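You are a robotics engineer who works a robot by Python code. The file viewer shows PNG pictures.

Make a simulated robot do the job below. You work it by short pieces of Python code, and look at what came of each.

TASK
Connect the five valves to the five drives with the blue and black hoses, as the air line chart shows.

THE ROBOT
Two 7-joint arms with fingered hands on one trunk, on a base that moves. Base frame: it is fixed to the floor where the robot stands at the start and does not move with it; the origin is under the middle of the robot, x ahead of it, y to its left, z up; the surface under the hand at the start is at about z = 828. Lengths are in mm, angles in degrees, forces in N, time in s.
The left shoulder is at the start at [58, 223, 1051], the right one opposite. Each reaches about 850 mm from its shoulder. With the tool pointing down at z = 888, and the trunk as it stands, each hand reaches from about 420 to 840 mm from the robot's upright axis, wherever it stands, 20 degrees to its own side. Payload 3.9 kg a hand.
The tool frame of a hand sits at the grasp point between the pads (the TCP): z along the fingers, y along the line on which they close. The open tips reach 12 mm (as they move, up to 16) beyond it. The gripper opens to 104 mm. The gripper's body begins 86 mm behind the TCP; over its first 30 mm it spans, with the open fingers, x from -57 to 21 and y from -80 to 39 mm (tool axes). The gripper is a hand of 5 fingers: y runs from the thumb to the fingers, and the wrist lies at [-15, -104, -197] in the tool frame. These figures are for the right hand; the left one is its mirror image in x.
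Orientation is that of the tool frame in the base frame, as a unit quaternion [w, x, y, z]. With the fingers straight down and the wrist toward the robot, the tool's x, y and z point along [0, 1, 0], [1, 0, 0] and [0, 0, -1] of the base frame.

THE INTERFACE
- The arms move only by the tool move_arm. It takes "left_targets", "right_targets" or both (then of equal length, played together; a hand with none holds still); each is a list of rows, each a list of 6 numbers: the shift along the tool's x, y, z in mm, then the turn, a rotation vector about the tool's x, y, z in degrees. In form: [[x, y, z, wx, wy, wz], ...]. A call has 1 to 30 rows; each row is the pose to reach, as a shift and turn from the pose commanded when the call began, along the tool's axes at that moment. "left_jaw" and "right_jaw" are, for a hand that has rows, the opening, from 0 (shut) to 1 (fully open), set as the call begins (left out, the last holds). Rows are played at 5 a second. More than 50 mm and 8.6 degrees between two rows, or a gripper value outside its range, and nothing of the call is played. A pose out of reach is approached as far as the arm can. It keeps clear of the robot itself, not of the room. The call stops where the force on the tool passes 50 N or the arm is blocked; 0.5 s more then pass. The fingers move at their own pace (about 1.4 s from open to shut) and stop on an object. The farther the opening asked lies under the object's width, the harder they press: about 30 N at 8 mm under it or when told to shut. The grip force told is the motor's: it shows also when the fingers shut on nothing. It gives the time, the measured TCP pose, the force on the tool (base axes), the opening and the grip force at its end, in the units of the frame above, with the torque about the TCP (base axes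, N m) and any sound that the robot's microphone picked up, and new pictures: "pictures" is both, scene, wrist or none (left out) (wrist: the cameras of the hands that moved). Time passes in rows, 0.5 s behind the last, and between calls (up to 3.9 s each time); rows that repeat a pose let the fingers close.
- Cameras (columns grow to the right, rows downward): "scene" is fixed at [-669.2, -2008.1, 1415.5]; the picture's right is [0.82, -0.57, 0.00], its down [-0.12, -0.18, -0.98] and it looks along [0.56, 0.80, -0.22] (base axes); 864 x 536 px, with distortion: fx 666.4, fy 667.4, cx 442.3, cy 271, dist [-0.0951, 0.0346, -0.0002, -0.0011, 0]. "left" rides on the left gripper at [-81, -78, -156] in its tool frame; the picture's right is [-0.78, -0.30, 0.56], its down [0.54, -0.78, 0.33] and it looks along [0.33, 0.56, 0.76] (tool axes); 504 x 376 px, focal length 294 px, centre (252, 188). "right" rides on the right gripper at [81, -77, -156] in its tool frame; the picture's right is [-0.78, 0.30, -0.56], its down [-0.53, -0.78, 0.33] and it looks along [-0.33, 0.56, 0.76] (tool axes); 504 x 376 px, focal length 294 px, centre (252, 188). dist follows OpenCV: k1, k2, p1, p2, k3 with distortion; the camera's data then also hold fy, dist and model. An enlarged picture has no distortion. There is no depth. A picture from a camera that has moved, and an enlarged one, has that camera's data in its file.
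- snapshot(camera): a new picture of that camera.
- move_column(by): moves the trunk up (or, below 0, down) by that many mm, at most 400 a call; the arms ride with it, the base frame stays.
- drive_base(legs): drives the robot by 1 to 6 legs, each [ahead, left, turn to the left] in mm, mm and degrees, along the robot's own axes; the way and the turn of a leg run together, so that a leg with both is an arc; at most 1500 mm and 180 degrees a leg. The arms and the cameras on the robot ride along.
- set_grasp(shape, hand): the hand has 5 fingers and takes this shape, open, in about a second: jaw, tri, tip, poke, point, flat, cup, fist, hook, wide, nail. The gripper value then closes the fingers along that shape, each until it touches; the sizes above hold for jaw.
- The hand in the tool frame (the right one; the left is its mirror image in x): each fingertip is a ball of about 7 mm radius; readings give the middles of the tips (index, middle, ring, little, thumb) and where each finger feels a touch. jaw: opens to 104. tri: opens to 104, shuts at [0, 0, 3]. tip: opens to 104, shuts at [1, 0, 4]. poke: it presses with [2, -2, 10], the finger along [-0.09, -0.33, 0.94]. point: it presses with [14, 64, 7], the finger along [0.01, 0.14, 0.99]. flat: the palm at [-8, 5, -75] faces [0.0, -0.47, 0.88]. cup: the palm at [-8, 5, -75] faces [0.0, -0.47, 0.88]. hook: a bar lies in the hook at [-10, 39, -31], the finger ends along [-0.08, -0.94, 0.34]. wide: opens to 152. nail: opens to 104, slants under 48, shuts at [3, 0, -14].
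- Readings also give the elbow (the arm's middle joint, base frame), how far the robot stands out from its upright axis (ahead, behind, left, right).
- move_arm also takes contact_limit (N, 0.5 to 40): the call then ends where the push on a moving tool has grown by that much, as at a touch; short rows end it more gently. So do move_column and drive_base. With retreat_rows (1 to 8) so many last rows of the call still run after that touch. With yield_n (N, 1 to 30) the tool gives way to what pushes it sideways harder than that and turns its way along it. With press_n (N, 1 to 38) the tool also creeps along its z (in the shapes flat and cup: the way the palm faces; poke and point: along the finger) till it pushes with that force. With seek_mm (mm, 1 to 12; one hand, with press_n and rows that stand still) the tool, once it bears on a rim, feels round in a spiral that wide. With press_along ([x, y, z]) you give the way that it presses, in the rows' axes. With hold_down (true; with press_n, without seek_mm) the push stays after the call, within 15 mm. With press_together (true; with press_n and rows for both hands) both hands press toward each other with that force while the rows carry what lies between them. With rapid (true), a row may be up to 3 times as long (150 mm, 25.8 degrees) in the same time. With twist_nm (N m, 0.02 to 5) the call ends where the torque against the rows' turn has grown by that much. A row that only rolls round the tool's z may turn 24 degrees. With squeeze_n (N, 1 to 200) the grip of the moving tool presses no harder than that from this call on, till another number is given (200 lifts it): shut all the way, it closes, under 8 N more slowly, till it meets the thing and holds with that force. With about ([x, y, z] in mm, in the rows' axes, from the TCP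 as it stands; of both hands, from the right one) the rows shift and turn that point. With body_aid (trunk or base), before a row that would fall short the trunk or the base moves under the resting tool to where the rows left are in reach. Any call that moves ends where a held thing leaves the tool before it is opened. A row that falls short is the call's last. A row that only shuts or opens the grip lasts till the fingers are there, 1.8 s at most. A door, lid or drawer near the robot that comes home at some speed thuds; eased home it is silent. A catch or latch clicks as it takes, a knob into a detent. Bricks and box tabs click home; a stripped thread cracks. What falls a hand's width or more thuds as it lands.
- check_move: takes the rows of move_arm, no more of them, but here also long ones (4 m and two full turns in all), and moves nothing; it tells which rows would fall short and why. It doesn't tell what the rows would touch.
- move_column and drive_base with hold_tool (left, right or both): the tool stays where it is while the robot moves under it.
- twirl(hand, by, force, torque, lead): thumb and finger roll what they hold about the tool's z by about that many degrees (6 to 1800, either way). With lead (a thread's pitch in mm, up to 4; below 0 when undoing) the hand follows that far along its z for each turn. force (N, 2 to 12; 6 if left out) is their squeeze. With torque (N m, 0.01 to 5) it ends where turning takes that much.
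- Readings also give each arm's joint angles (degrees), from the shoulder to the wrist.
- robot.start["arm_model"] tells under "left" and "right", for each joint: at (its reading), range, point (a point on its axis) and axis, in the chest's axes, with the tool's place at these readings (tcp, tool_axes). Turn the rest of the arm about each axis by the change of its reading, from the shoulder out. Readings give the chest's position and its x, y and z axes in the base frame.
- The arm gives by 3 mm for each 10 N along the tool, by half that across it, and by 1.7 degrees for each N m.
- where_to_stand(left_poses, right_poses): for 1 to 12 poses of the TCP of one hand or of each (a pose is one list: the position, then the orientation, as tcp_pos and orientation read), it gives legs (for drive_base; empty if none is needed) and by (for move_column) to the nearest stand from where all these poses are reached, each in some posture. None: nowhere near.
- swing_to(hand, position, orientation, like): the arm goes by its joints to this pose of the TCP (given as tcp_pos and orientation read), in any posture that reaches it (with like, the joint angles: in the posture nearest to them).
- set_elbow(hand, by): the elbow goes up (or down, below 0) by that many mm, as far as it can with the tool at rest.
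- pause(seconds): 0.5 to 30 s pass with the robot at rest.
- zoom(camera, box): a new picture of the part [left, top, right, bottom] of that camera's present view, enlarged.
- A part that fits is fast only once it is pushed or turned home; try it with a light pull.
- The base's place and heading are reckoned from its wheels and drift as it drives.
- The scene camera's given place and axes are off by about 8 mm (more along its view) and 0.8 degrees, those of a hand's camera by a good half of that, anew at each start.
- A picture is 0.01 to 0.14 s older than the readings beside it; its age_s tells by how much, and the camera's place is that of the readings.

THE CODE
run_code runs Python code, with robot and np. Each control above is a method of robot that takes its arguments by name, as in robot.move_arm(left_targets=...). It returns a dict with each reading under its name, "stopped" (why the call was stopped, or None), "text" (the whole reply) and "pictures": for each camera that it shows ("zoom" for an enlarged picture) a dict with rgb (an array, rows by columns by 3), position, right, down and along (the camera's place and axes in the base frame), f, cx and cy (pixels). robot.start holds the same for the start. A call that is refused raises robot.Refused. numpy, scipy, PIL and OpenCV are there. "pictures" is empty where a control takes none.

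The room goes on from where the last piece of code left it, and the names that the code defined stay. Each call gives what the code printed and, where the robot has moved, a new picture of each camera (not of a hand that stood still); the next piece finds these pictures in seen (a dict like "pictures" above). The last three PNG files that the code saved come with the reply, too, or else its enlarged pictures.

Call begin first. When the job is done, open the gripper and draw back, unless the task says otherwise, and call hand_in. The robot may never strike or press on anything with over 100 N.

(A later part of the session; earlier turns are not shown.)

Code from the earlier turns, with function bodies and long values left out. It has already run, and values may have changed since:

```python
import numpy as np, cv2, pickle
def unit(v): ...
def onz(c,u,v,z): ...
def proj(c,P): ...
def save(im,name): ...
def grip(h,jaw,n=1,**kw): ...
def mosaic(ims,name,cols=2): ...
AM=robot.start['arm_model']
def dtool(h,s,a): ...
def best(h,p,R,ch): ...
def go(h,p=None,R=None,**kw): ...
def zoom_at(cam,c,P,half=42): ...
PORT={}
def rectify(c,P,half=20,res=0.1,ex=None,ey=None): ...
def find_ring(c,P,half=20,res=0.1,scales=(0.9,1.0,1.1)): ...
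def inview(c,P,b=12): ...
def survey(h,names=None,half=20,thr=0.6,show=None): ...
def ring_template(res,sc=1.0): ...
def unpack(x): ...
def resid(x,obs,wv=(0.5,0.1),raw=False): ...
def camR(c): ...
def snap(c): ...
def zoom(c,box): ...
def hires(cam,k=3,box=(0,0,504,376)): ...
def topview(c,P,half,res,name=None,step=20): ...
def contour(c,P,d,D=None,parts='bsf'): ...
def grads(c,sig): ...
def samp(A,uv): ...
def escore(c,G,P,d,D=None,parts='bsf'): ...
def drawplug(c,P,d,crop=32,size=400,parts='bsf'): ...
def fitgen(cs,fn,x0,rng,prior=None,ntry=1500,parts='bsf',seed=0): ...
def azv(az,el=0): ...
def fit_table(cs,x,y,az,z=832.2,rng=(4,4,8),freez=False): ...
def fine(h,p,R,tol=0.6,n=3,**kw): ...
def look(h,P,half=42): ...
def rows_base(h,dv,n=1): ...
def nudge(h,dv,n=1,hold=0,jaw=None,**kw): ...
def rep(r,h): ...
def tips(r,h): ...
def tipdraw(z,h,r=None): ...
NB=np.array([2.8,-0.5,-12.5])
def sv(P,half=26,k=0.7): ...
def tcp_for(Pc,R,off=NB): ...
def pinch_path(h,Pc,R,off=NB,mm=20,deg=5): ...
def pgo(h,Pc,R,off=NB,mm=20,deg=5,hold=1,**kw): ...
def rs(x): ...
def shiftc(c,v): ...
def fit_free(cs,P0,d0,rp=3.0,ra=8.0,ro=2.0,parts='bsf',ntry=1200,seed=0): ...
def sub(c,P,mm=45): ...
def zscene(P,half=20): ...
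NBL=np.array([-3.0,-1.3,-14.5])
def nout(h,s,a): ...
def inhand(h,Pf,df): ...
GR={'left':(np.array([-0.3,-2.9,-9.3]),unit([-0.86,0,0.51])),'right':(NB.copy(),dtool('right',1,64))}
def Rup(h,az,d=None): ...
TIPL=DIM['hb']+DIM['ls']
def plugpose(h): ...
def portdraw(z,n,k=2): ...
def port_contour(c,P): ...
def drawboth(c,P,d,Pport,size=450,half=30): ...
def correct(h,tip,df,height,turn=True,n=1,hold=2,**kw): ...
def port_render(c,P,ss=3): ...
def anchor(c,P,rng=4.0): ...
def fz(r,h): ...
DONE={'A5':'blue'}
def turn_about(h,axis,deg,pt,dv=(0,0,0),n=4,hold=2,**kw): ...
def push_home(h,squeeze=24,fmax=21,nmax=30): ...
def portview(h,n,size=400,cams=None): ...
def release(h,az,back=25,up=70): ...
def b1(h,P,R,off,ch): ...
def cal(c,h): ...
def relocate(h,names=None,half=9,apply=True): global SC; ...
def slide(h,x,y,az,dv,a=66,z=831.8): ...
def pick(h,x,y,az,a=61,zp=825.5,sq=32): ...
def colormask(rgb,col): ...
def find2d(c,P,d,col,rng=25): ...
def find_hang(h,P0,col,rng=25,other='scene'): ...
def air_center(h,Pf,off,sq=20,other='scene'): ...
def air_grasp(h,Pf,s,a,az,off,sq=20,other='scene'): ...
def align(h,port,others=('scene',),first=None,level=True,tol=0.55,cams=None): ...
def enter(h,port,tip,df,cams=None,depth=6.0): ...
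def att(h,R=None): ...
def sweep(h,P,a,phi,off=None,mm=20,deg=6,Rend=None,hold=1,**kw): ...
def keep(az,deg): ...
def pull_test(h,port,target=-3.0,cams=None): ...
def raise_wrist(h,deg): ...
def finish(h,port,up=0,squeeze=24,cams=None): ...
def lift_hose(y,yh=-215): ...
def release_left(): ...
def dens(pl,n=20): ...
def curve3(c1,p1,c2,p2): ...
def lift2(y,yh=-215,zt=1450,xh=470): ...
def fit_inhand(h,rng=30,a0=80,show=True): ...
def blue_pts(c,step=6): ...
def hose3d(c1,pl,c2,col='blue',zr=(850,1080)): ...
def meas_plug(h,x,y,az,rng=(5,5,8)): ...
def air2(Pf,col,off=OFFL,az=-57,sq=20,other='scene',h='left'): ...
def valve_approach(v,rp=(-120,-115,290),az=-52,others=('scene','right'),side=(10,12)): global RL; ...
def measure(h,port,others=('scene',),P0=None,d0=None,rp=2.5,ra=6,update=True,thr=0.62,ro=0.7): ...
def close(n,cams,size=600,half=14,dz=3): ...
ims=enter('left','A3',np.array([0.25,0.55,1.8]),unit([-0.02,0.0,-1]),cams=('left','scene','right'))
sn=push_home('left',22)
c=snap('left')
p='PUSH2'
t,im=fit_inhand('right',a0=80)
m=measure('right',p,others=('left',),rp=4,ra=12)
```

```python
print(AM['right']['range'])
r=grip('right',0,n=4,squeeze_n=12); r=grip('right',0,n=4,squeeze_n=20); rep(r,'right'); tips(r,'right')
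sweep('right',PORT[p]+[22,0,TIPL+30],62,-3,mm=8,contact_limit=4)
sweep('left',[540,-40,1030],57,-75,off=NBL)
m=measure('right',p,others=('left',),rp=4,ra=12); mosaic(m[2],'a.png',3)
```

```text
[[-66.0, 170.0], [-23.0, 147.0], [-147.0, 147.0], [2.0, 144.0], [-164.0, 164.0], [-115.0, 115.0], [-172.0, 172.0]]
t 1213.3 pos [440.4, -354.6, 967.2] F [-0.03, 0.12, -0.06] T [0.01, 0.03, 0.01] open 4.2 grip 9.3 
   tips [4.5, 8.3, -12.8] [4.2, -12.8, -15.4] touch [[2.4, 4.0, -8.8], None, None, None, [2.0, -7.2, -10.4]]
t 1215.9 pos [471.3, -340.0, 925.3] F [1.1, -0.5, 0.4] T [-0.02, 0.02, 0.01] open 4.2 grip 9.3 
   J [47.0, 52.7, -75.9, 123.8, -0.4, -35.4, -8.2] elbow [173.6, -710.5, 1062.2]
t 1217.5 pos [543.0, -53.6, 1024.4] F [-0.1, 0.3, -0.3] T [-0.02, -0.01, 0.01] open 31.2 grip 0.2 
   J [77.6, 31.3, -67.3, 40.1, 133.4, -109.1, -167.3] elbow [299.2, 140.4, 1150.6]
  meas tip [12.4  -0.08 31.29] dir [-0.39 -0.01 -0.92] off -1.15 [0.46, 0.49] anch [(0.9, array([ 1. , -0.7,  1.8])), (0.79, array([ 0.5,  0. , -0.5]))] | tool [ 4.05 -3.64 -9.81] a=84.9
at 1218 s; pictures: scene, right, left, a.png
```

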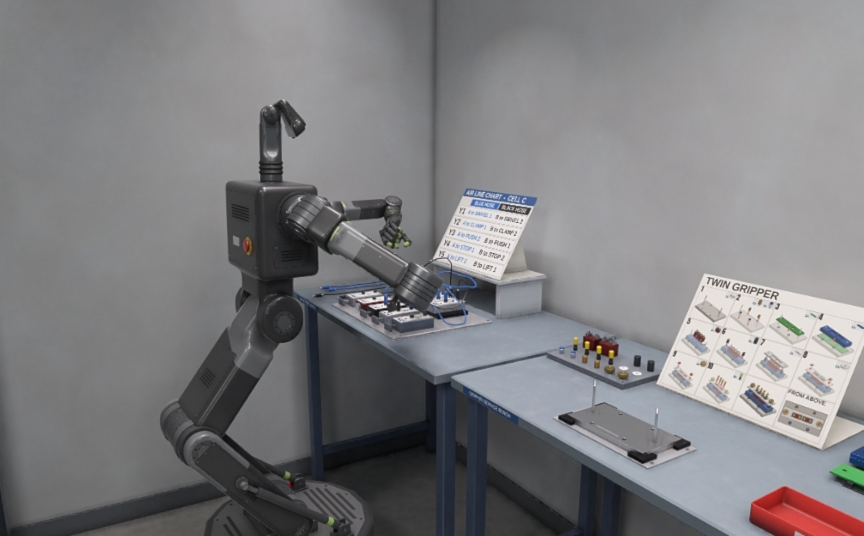

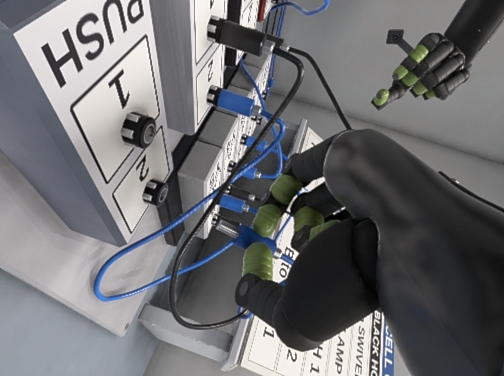

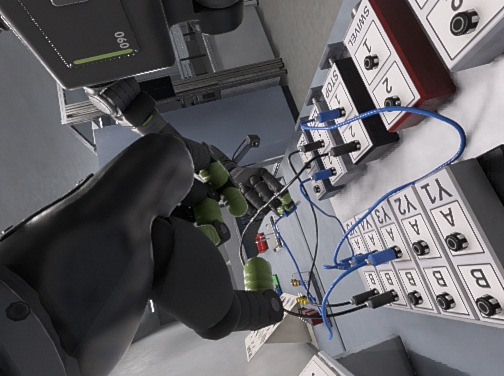

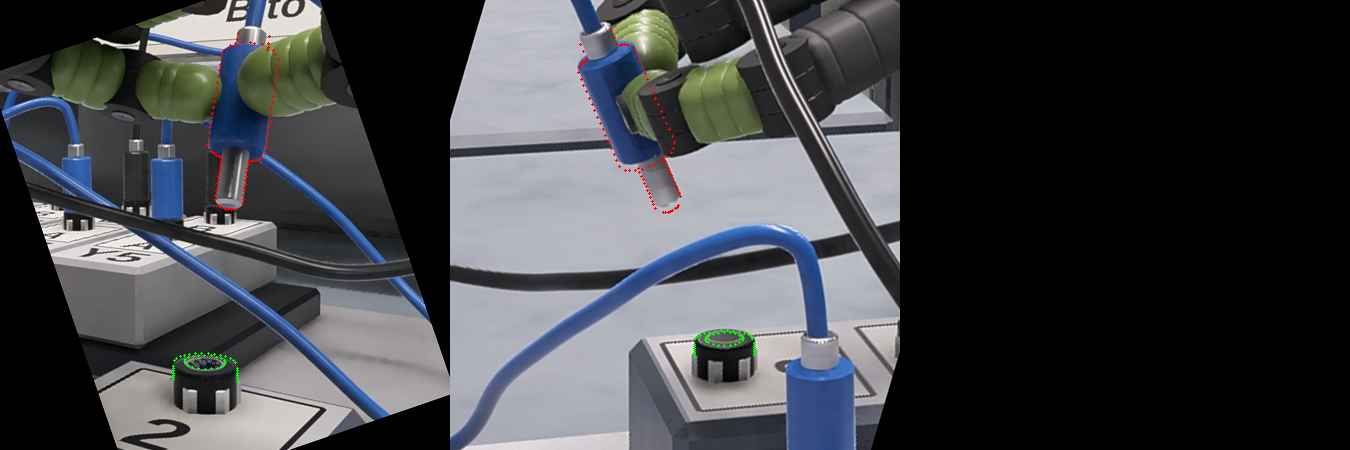

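```python
r=nudge('right',np.array([12,0,6])-m[0],n=5,hold=2,contact_limit=4); rep(r,'right')
m=measure('right',p,others=('left',),rp=3,ra=10); ims=m[2]
r=nudge('right',np.array([12,0,-3.8])-m[0],n=4,hold=2,contact_limit=3); rep(r,'right')
mosaic(ims+portview('right',p,450,cams=('right','left')),'a.png',4)
```

```text
t 1219.1 pos [471.2, -340.1, 901.4] F [0.04, -0.1, -0.52] T [-0.01, -0.03, 0.0] open 3.9 grip 9.1 
  meas tip [12.54  0.12  7.28] dir [-0.38 -0.   -0.92] off -0.24 [0.39, 0.38] anch [(0.87, array([ 0.5, -0.1,  2.4])), (0.78, array([ 0.6, -0. , -0.4]))] | tool [  3.95  -3.14 -10.64] a=84.5
t 1220.5 pos [470.0, -340.9, 890.5] F [0.11, -0.12, -0.07] T [-0.02, -0.01, -0.04] open 3.9 grip 9.5
at 1221 s; pictures: scene, right, a.png
```

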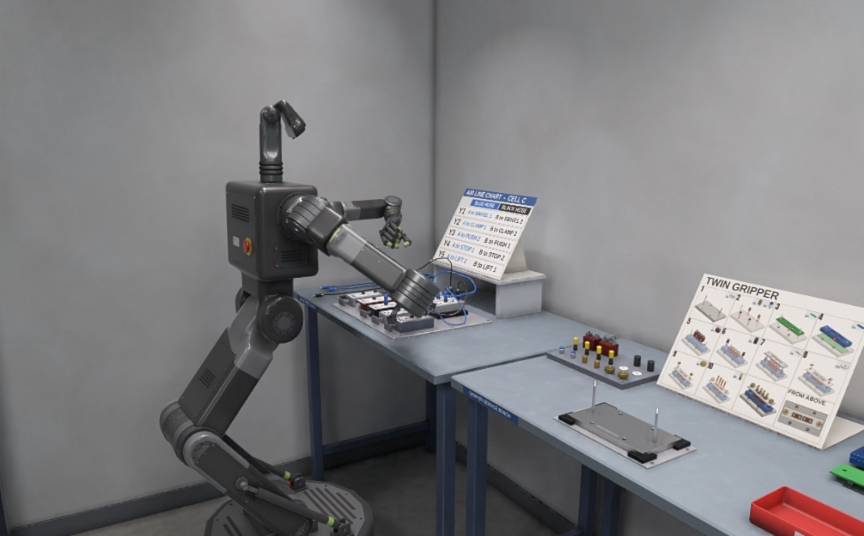

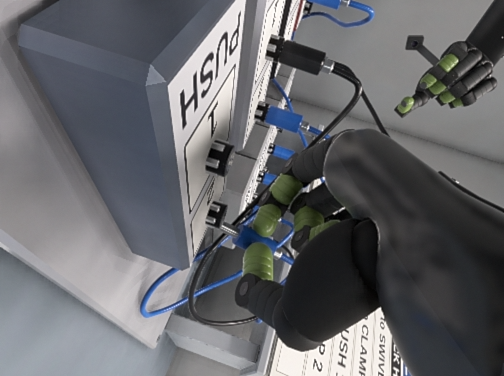

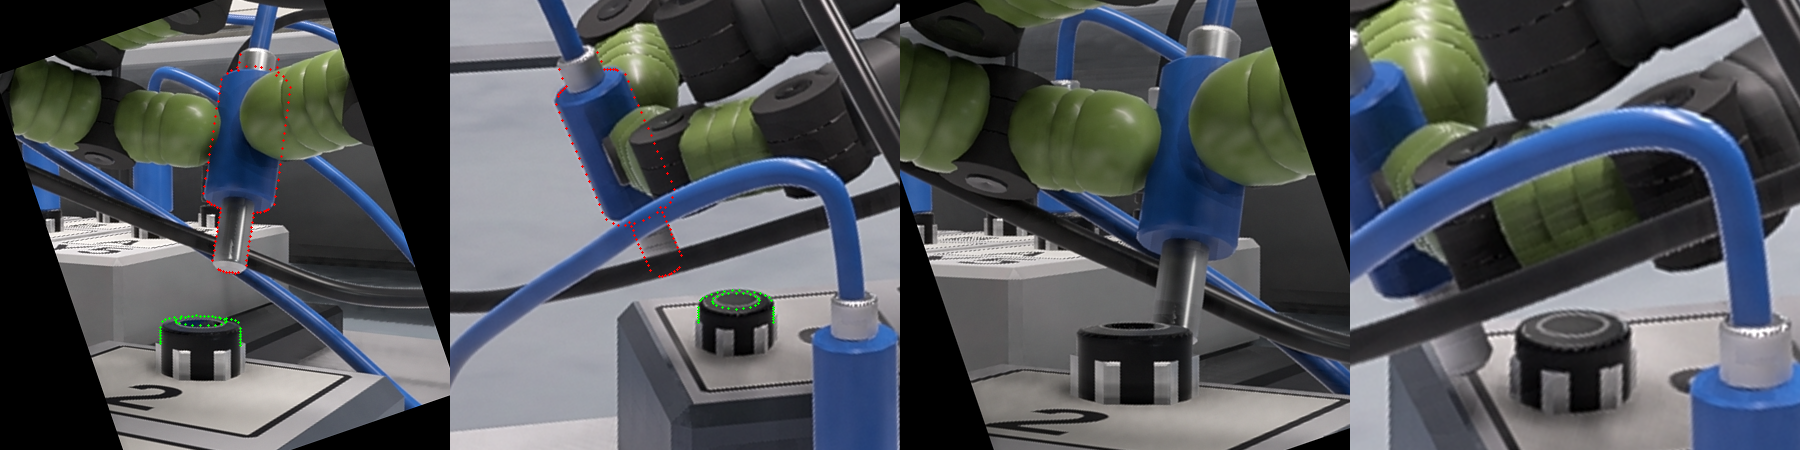

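```python
for i in range(4):
    r=nudge('right',[-2.8,0.1,0.3],n=1,hold=2); rep(r,'right')
    if np.linalg.norm(fz(r,'right'))>4: break
ims=portview('right',p,450,cams=('right','left'))
r=nudge('right',[1.5,0,0],n=1); r=nudge('right',[0,0,12],n=2,hold=1); r=nudge('right',[-10,0,0],n=2,hold=2)
GR['right']=(GR['right'][0],dtool('right',1,66))
m=measure('right',p,others=('left',),rp=3,ra=12); mosaic(ims+m[2],'a.png',4)
```

```text
t 1221.2 pos [467.1, -340.5, 891.6] F [-0.42, 0.37, 0.16] T [0.0, -0.03, 0.0] open 3.9 grip 9.3 
t 1222.5 pos [464.3, -341.1, 890.1] F [1.21, 0.24, 0.39] T [0.01, -0.02, -0.01] open 3.9 grip 9.3 
t 1223.3 pos [461.7, -340.8, 890.5] F [1.65, 0.12, 0.52] T [0.01, -0.07, -0.01] open 3.9 grip 8.8 
t 1224.3 pos [458.5, -340.5, 889.5] F [1.64, -0.13, 0.11] T [-0.01, -0.02, -0.01] open 3.9 grip 8.8 
  meas tip [-13.64   7.26  11.83] dir [-0.38  0.32 -0.87] off -1.30 [0.09, 0.3] anch [(0.8, array([ 0.9, -1.4,  1.6])), (0.73, array([ 0.6,  0. , -0.5]))] | tool [  5.6   -4.91 -14.49] a=86.4
at 1228 s; pictures: scene, right, a.png
```

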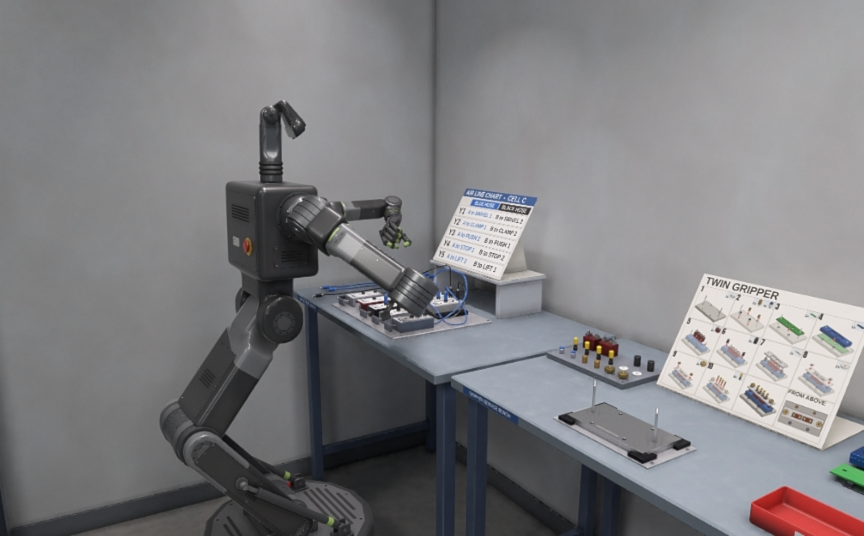

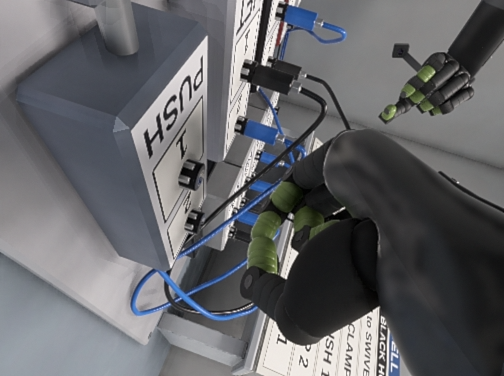

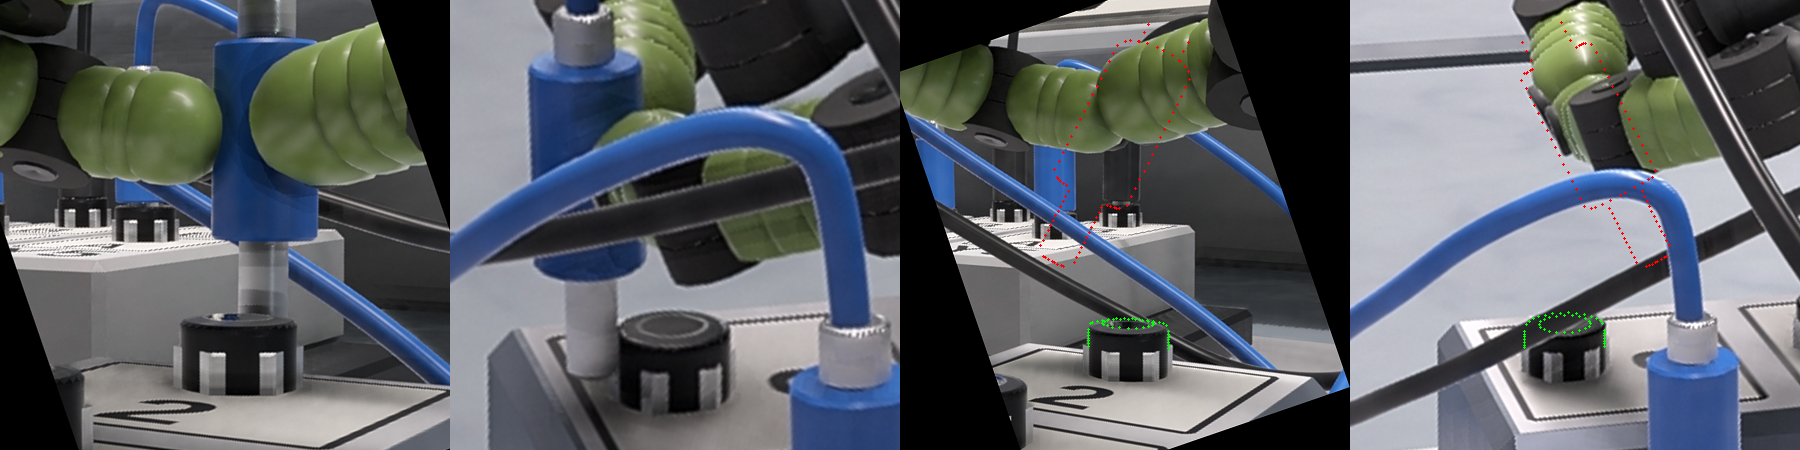

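```python
r=grip('right',0.23,n=2,squeeze_n=200); print([l for l in r['text'].split('\n') if 'heard' in l])
r=nudge('right',[-10,-25,50],n=5,contact_limit=4); rep(r,'right')
sweep('right',[420,-460,1020],30,15,off=NB)
sweep('right',[450,-470,1030],-10,15,off=NB)
save(zoom('scene',[380,260,500,345])['rgb'],'a.png')
H=hires('right',2); save(H['rgb'],'b.png')
```

```text
[]
t 1232.1 pos [439.6, -366.4, 952.2] F [-0.1, -0.7, -0.2] T [-0.03, 0.0, -0.01] open 23.6 grip 0.0 
t 1234.5 pos [430.3, -456.9, 1010.2] F [0.4, -0.4, -0.3] T [0.04, 0.01, -0.01] open 23.8 grip 0.1 
   J [89.7, 71.9, -91.3, 114.2, 116.3, -48.9, -84.0] elbow [137.1, -766.4, 1202.1]
t 1236.7 pos [448.3, -468.3, 1017.8] F [0.6, 0.4, -0.3] T [0.03, -0.02, -0.01] open 23.8 grip 0.1 
   J [93.5, 47.9, -92.8, 78.4, 129.7, -87.9, -72.5] elbow [251.2, -693.5, 1215.7]
at 1237 s; pictures: scene, right, a.png, b.png
```

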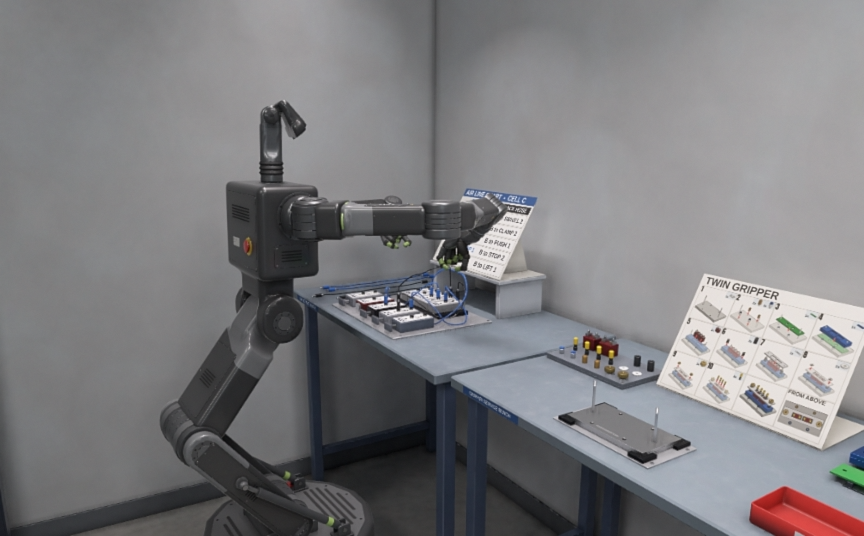

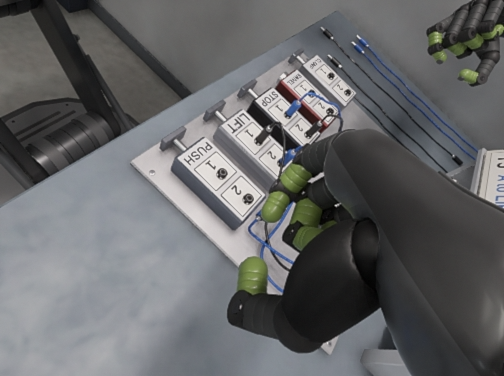

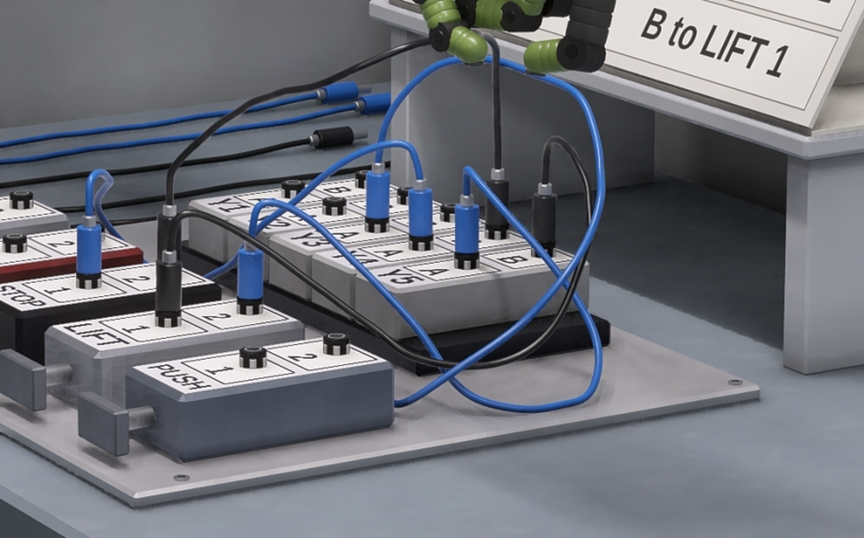

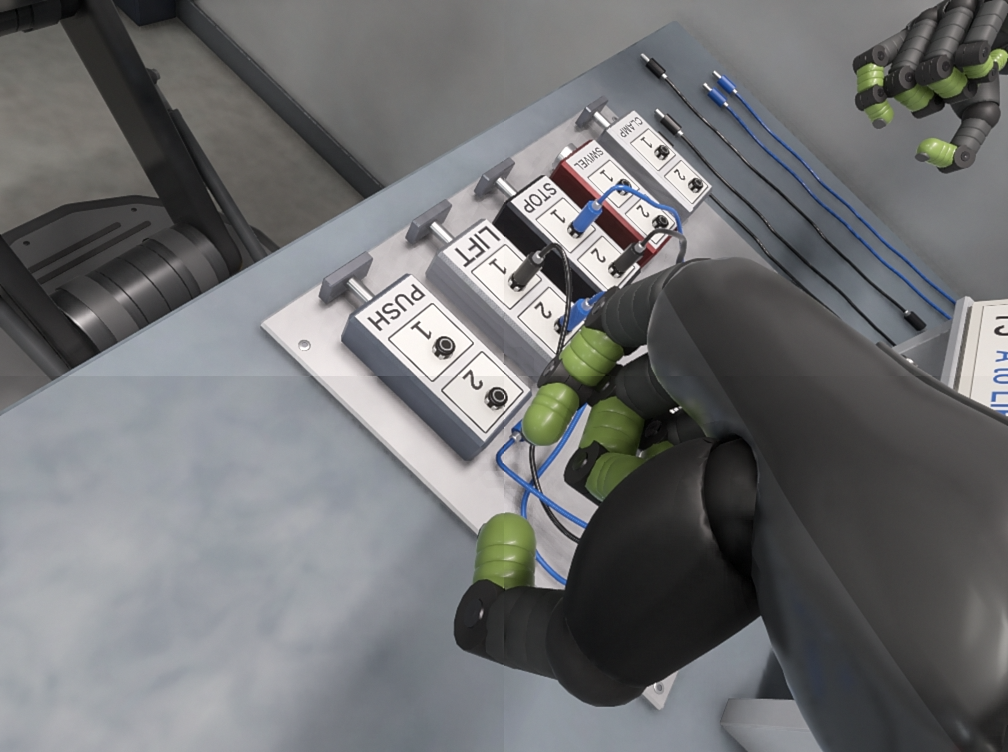

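```python
sweep('right',[570,-520,1010],0,10,off=NB,jaw=0.36)
H1=hires('right',3,box=(0,0,336,336*376/504)); save(H1['rgb'],'b.png')
S1=zoom('scene',[405,255,495,335]); save(S1['rgb'],'a.png')
```

```text
t 1239.0 pos [575.0, -519.0, 997.5] F [-0.1, -0.6, -0.3] T [-0.01, 0.0, 0.03] open 36.6 grip 0.0 
   J [91.0, 33.3, -93.5, 38.2, 129.5, -91.1, -95.4] elbow [300.7, -623.3, 1209.0]
at 1239 s; pictures: scene, right, b.png, a.png
```

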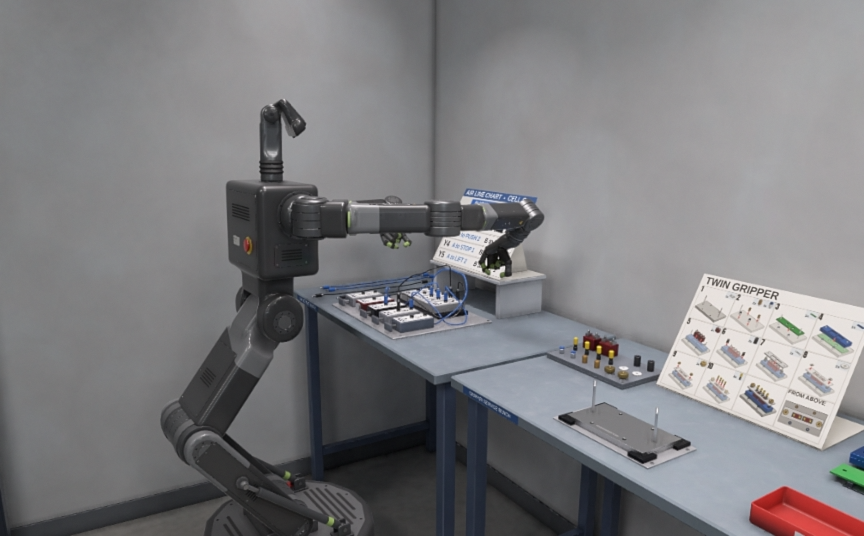

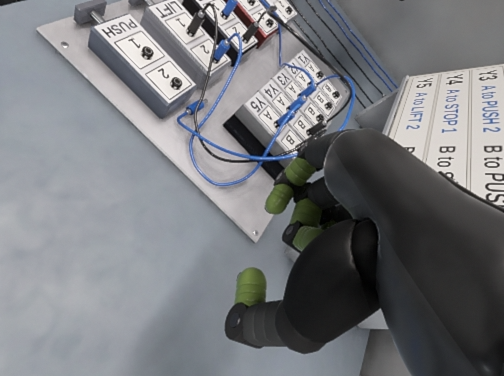

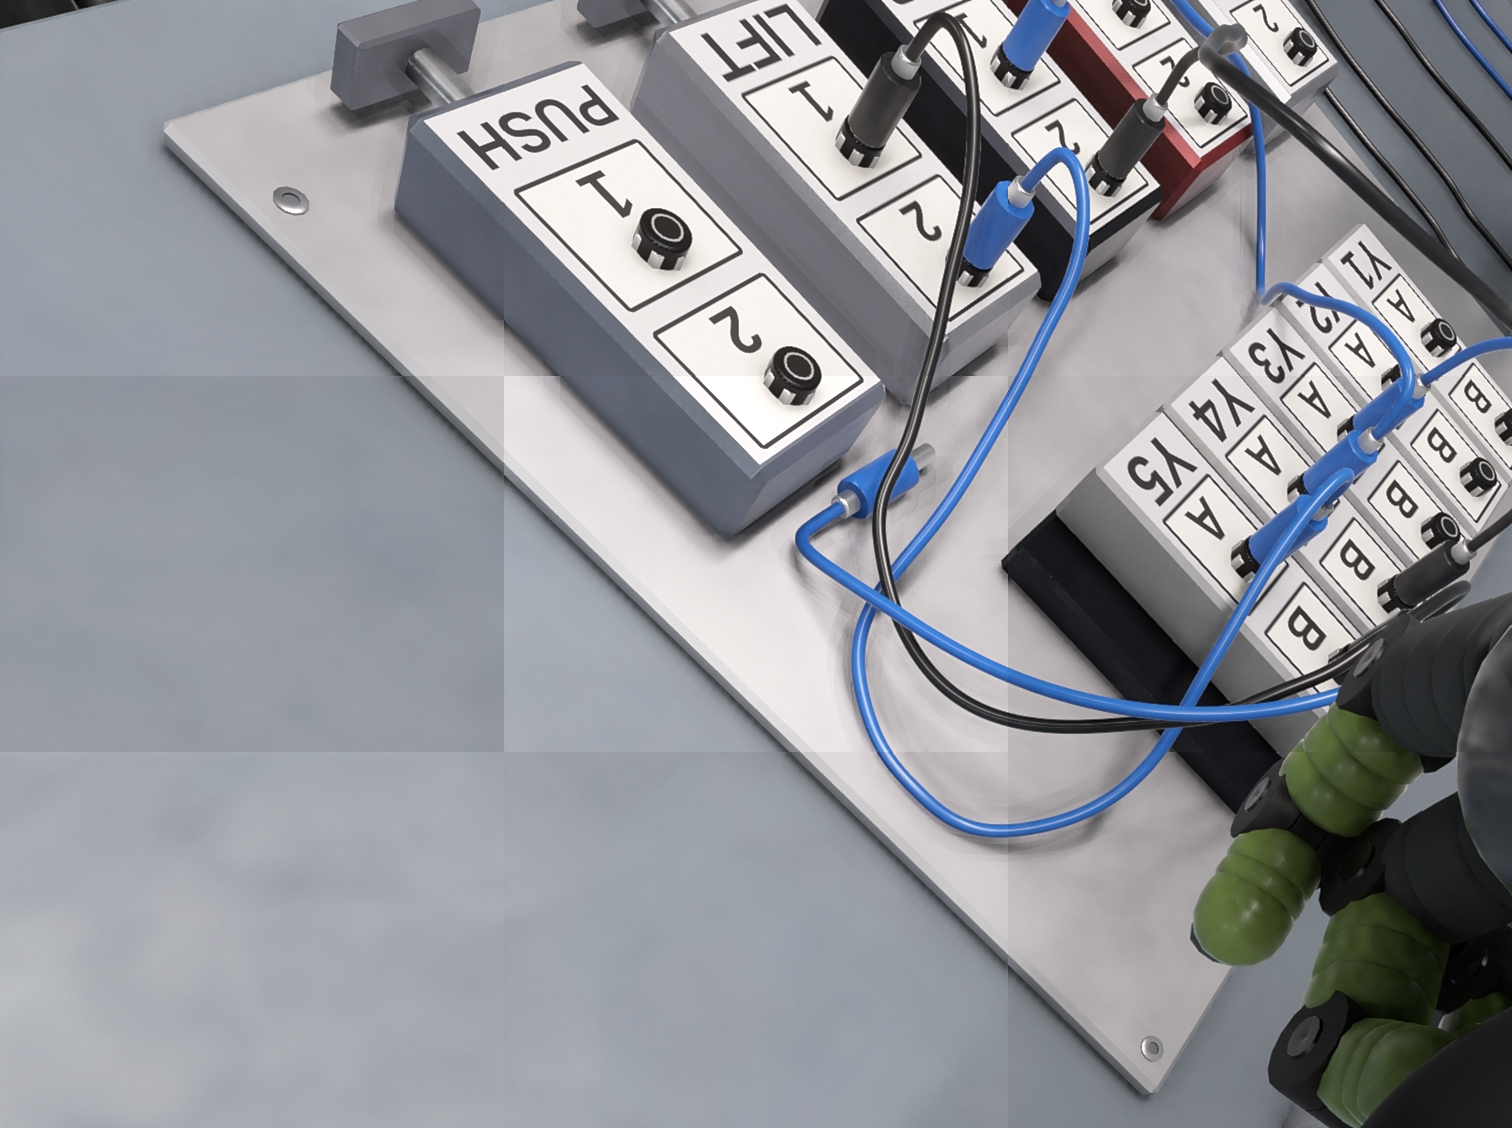

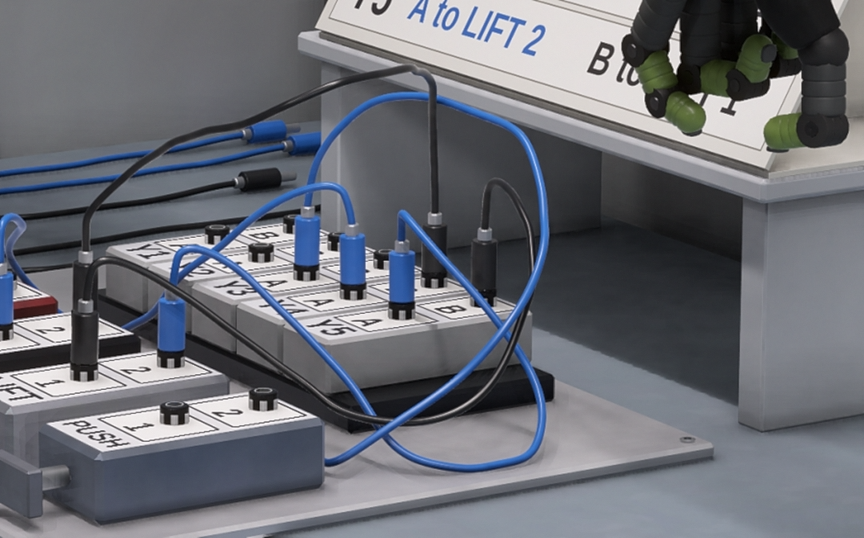

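```python
print('plug',onz(H1,882,482,831.5),onz(H1,930,453,831.5))
curve3(H1,[(835,510),(803,540),(830,570),(880,600),(950,645),(1020,682),(1100,706),(1200,715),(1280,708),(1335,695)],S1,[(325,463),(350,455),(390,428),(440,393),(480,358),(515,315),(538,270),(545,215),(538,165),(515,130),(480,113),(440,99),(395,96),(350,115),(320,160),(308,205)])
print('black')
curve3(H1,[(965,200),(925,390),(885,490),(885,570),(915,660),(980,712),(1060,727),(1150,722),(1260,700),(1340,668)],S1,[(88,300),(105,261),(140,272),(200,310),(270,365),(330,402),(380,420),(420,420),(470,402),(505,360),(525,310),(530,240),(515,195),(495,182),(485,225)])
print('blue5')
curve3(H1,[(1080,200),(1040,340),(970,470),(900,565),(860,650),(885,760),(960,822),(1040,826),(1130,785),(1200,690),(1260,580)],S1,[(175,275),(195,249),(240,270),(300,330),(350,385),(385,435),(430,463),(480,468),(525,455),(542,420),(530,370),(490,315),(440,255),(405,214)])
```

```text
plug [ 471.19 -315.49  831.5 ] [ 474.7  -291.83  831.5 ]
(835, 510) [array([ 488., -480.,  999.])]
(803, 540) [array([ 469., -357.,  836.]), array([ 488., -485.,  995.])]
(830, 570) [array([ 480., -364.,  843.]), array([ 493., -480.,  988.])]
(880, 600) [array([ 496., -366.,  850.]), array([ 501., -470.,  979.])]
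(950, 645) [array([ 518., -371.,  863.]), array([ 514., -455.,  964.])]
(1020, 682) [array([ 537., -379.,  881.]), array([ 530., -431.,  942.])]
(1100, 706) [array([ 555., -380.,  897.])]
(1200, 715) [array([ 582., -345.,  886.])]
(1280, 708) [array([ 611., -294.,  863.]), array([ 593., -348.,  912.])]
(1335, 695) [array([ 642., -225.,  824.]), array([ 601., -339.,  921.])]
black
(965, 200) [array([ 438., -277.,  899.])]
(925, 390) [array([ 465., -313.,  870.])]
(885, 490) [array([ 476., -342.,  858.]), array([ 489., -455.,  982.]), array([ 489., -449.,  976.])]
(885, 570) [array([ 491., -358.,  852.]), array([ 497., -458.,  971.])]
(915, 660) [array([ 514., -378.,  856.]), array([ 512., -447.,  945.])]
(980, 712) [array([ 535., -389.,  874.]), array([ 532., -415.,  906.])]
(1060, 727) [array([ 554., -374.,  874.])]
(1150, 722) [array([ 579., -333.,  857.]), array([ 572., -358.,  883.])]
(1260, 700) [array([ 621., -242.,  811.]), array([ 589., -344.,  905.])]
(1340, 668) [array([ 656., -156.,  779.]), array([ 598., -332.,  923.])]
blue5
(1080, 200) [array([ 457., -237.,  900.]), array([ 461., -260.,  915.])]
(1040, 340) [array([ 479., -291.,  894.])]
(970, 470) [array([ 489., -324.,  870.]), array([ 494., -397.,  942.])]
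(900, 565) [array([ 493., -352.,  851.]), array([ 497., -418.,  928.])]
(860, 650) [array([ 501., -374.,  837.]), array([ 503., -432.,  915.])]
(885, 760) [array([ 527., -391.,  830.]), array([ 524., -431.,  888.])]
(960, 822) [array([ 552., -404.,  851.])]
(1040, 826) [array([ 572., -381.,  844.])]
(1130, 785) [array([ 599., -310.,  802.]), array([ 586., -354.,  853.])]
(1200, 690) [array([ 606., -234.,  785.]), array([ 580., -331.,  880.])]
(1260, 580) [array([ 595., -192.,  810.]), array([ 570., -307.,  904.])]
at 1239 s; pictures: none, as the robot has not moved
```

```python
sweep('left',[520,-10,1100],10,40,off=NBL,jaw=0.36)
sweep('left',[540,-130,1160],-5,60,off=NBL)
L1=hires('left',3,box=(168,0,504,336*376/504)); save(L1['rgb'],'b.png')
S2=zoom('scene',[435,258,470,285]); save(S2['rgb'],'a.png')
```

```text
t 1243.6 pos [523.3, -8.1, 1087.1] F [0.4, 0.3, 0.9] T [-0.03, -0.02, 0.0] open 37.8 grip 0.1 
   J [95.1, 57.0, -81.5, 99.8, 89.6, -63.3, -9.0] elbow [211.4, 245.8, 1224.2]
t 1245.7 pos [542.5, -128.6, 1146.1] F [-0.3, -0.1, 0.5] T [-0.01, 0.03, 0.03] open 37.8 grip 0.0 
   J [105.0, 38.9, -85.7, 90.9, 90.0, -67.4, 25.9] elbow [274.3, 173.7, 1273.2]
at 1246 s; pictures: scene, left, b.png, a.png
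```

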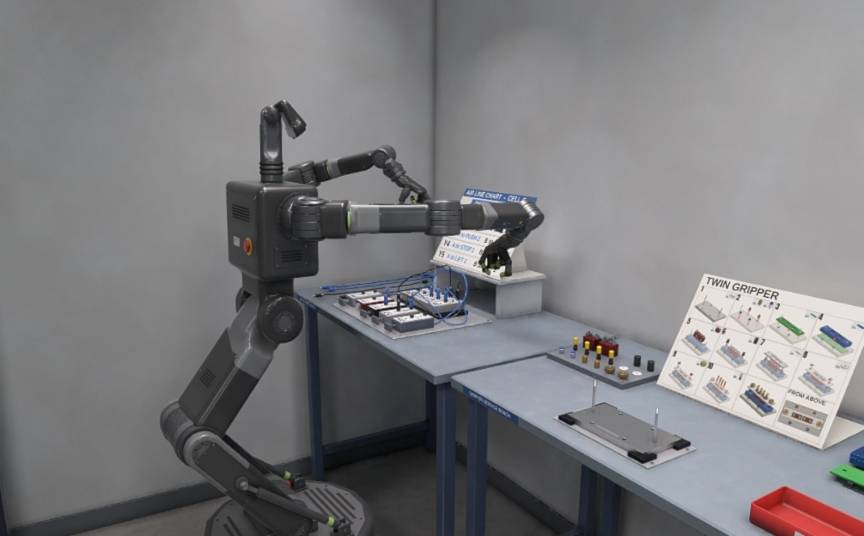

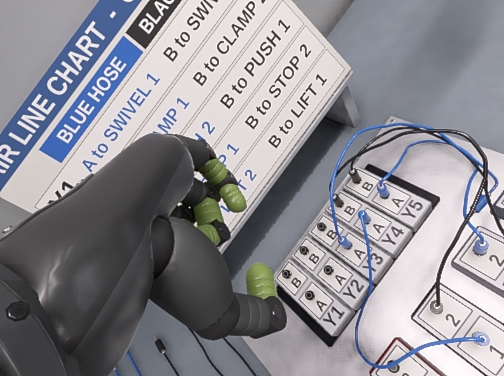

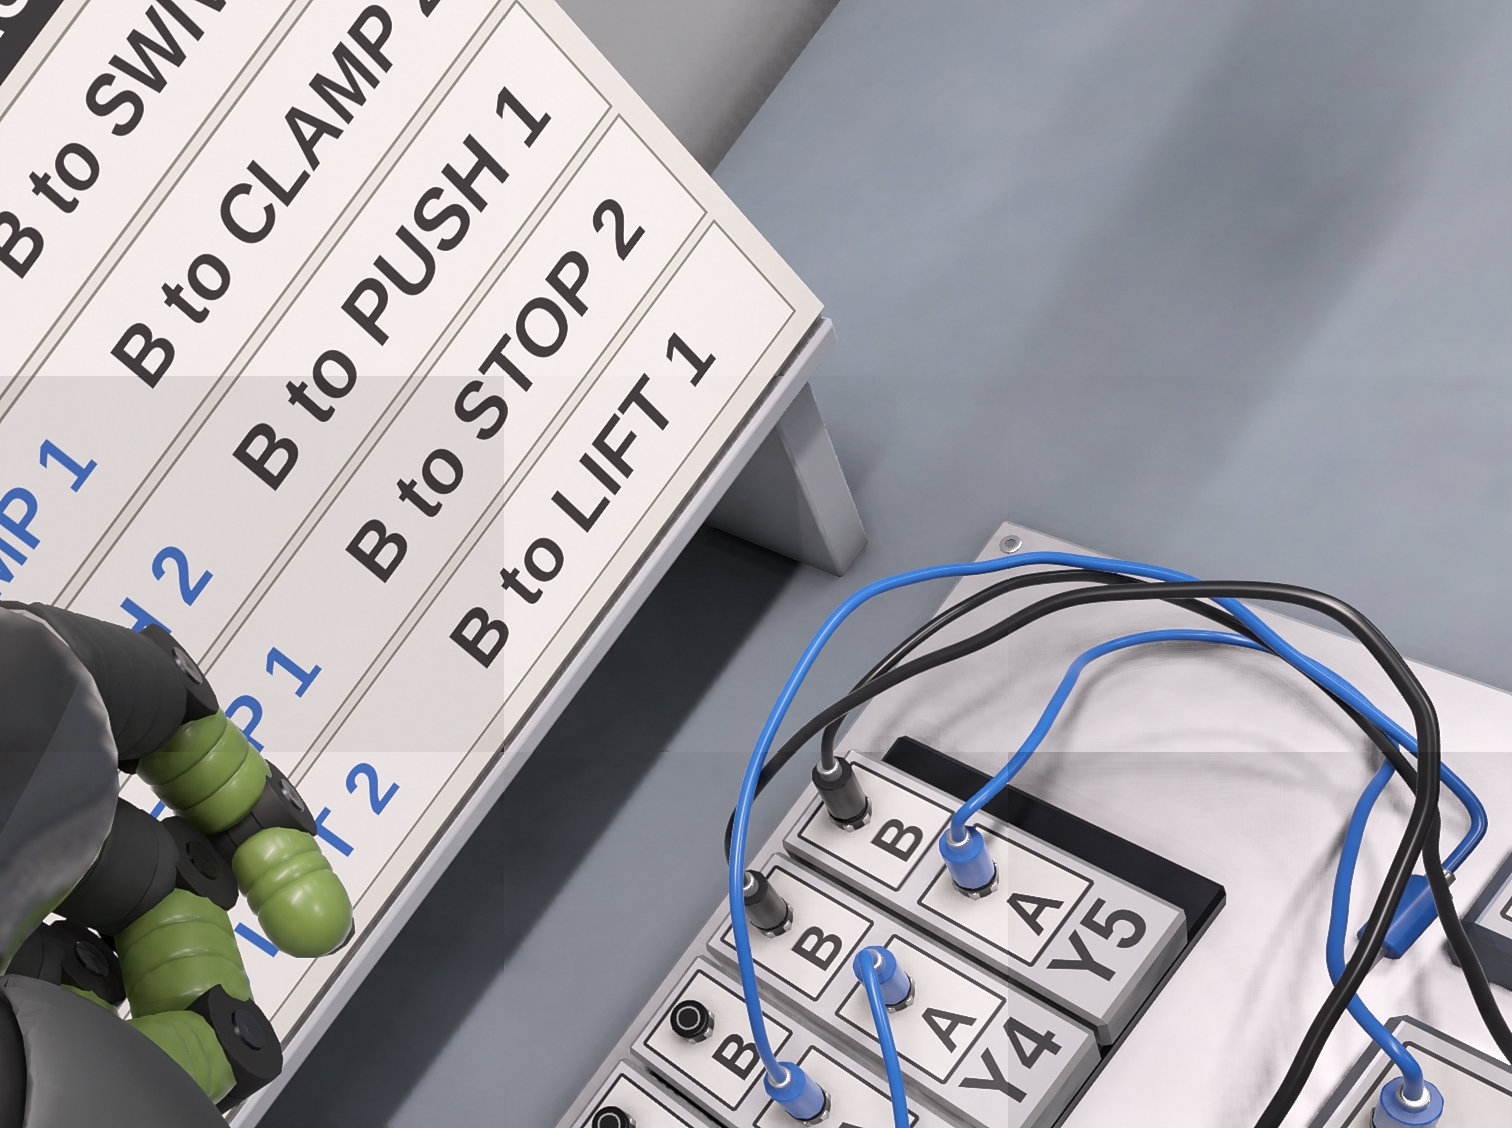

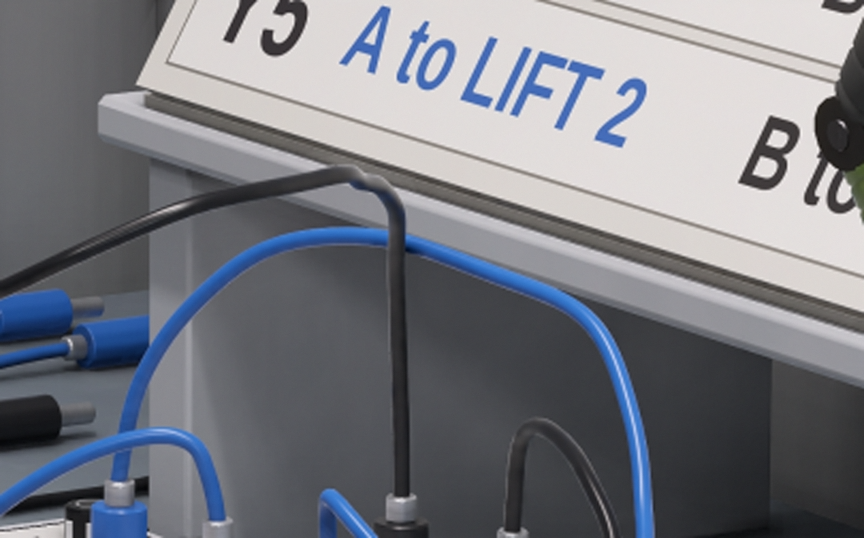

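```python
print('blue')
curve3(L1,[(770,1060),(745,960),(738,870),(760,760),(800,670),(850,600),(910,576),(980,568),(1040,557),(1120,562),(1200,585),(1280,650),(1370,715),(1450,780),(1480,820)],S1,[(325,463),(350,455),(390,428),(440,393),(480,358),(515,315),(538,270),(545,215),(538,165),(515,130),(480,113),(440,99),(395,96),(350,115),(320,160),(308,205)])
print('black arch')
curve3(L1,[(732,850),(770,770),(850,700),(950,650),(1050,603),(1150,590),(1270,588),(1350,615),(1420,700),(1425,800),(1390,910),(1320,1030),(1265,1125)],S1,[(435,213),(433,150),(432,85),(415,68),(370,76),(310,95),(250,120),(190,135),(140,165),(100,200),(86,245)])
```

```text
blue
(770, 1060) [array([ 625., -185.,  788.]), array([ 579., -177.,  919.])]
(745, 960) [array([ 645., -212.,  816.]), array([ 587., -195.,  956.])]
(738, 870) [array([ 655., -237.,  845.]), array([ 598., -214.,  968.])]
(760, 760) [array([ 653., -269.,  884.]), array([ 609., -244.,  972.])]
(800, 670) [array([ 639., -291.,  923.]), array([ 616., -275.,  967.])]
(850, 600) [array([ 615., -300.,  966.])]
(910, 576) [array([ 612., -322.,  948.]), array([ 602., -311.,  970.])]
(980, 568) [array([ 603., -339.,  931.]), array([ 581., -315.,  980.])]
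(1040, 557) [array([ 591., -352.,  924.]), array([ 567., -320.,  986.])]
(1120, 562) [array([ 575., -366.,  908.]), array([ 547., -321.,  993.])]
(1200, 585) [array([ 556., -374.,  893.]), array([ 528., -319.,  995.])]
(1280, 650) [array([ 531., -372.,  872.]), array([ 507., -313.,  988.])]
(1370, 715) [array([ 504., -368.,  855.]), array([ 488., -314.,  967.])]
(1450, 780) [array([ 478., -363.,  841.])]
(1480, 820) [array([ 467., -356.,  835.])]
black arch
(732, 850) [array([ 619., -225.,  934.]), array([ 596., -216.,  982.])]
(770, 770) [array([ 605., -243.,  971.]), array([ 596., -238.,  988.])]
(850, 700) [array([ 589., -265.,  985.])]
(950, 650) [array([ 570., -285.,  994.])]
(1050, 603) [array([ 558., -308.,  988.]), array([ 552., -300., 1003.])]
(1150, 590) [array([ 544., -328.,  970.]), array([ 533., -309., 1005.])]
(1270, 588) [array([ 527., -352.,  944.]), array([ 512., -317., 1006.])]
(1350, 615) [array([ 496., -317., 1003.])]
(1420, 700) [array([ 477., -307.,  996.])]
(1425, 800) [array([ 468., -291.,  987.])]
(1390, 910) [array([ 464., -269.,  979.])]
(1320, 1030) [array([ 463., -241.,  970.])]
(1265, 1125) [array([ 463., -219.,  959.])]
at 1246 s; pictures: none, as the robot has not moved
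```

```python
sweep('left',[500,-40,1100],0,40,off=NBL)
Ph=np.array([565,-371,900.])
sweep('right',[560,-430,975],25,15,off=NB,jaw=0.22)
sweep('right',Ph+[-15,-8,35],25,18,off=NB,mm=10,contact_limit=3)
z=look('right',Ph,60); s=zscene(Ph,25)
def mark(c,P,col=(255,0,0)):
    im=c['rgb'].copy()
    for q in np.atleast_2d(P):
        u=proj(c,q); cv2.circle(im,(int(u[0]),int(u[1])),5,col,1)
    return im
HP=np.array([(591,-352,924),(575,-366,908),(556,-374,893),(531,-372,872),(504,-368,855)],float)
mosaic([mark(z,HP),mark(s,HP)],'a.png',2)
```

```text
t 1247.6 pos [503.7, -40.4, 1082.2] F [0.7, -0.4, -0.6] T [-0.01, -0.01, 0.01] open 37.8 grip 0.0 
   J [95.0, 55.6, -82.0, 99.3, 97.8, -63.2, -6.3] elbow [216.2, 244.2, 1224.9]
t 1249.1 pos [566.4, -428.6, 965.9] F [0.0, -0.2, -0.1] T [-0.01, 0.01, 0.03] open 22.3 grip 0.0 
   J [87.0, 46.1, -93.0, 76.9, 124.7, -55.3, -95.7] elbow [257.6, -683.0, 1186.8]
t 1252.7 pos [556.5, -376.4, 925.1] F [0.1, -0.3, 0.7] T [0.01, 0.0, 0.01] open 22.7 grip 0.0 
   J [82.3, 41.0, -92.7, 77.6, 121.6, -50.8, -95.6] elbow [273.7, -660.4, 1165.8]
at 1253 s; pictures: scene, right, left, a.png
```

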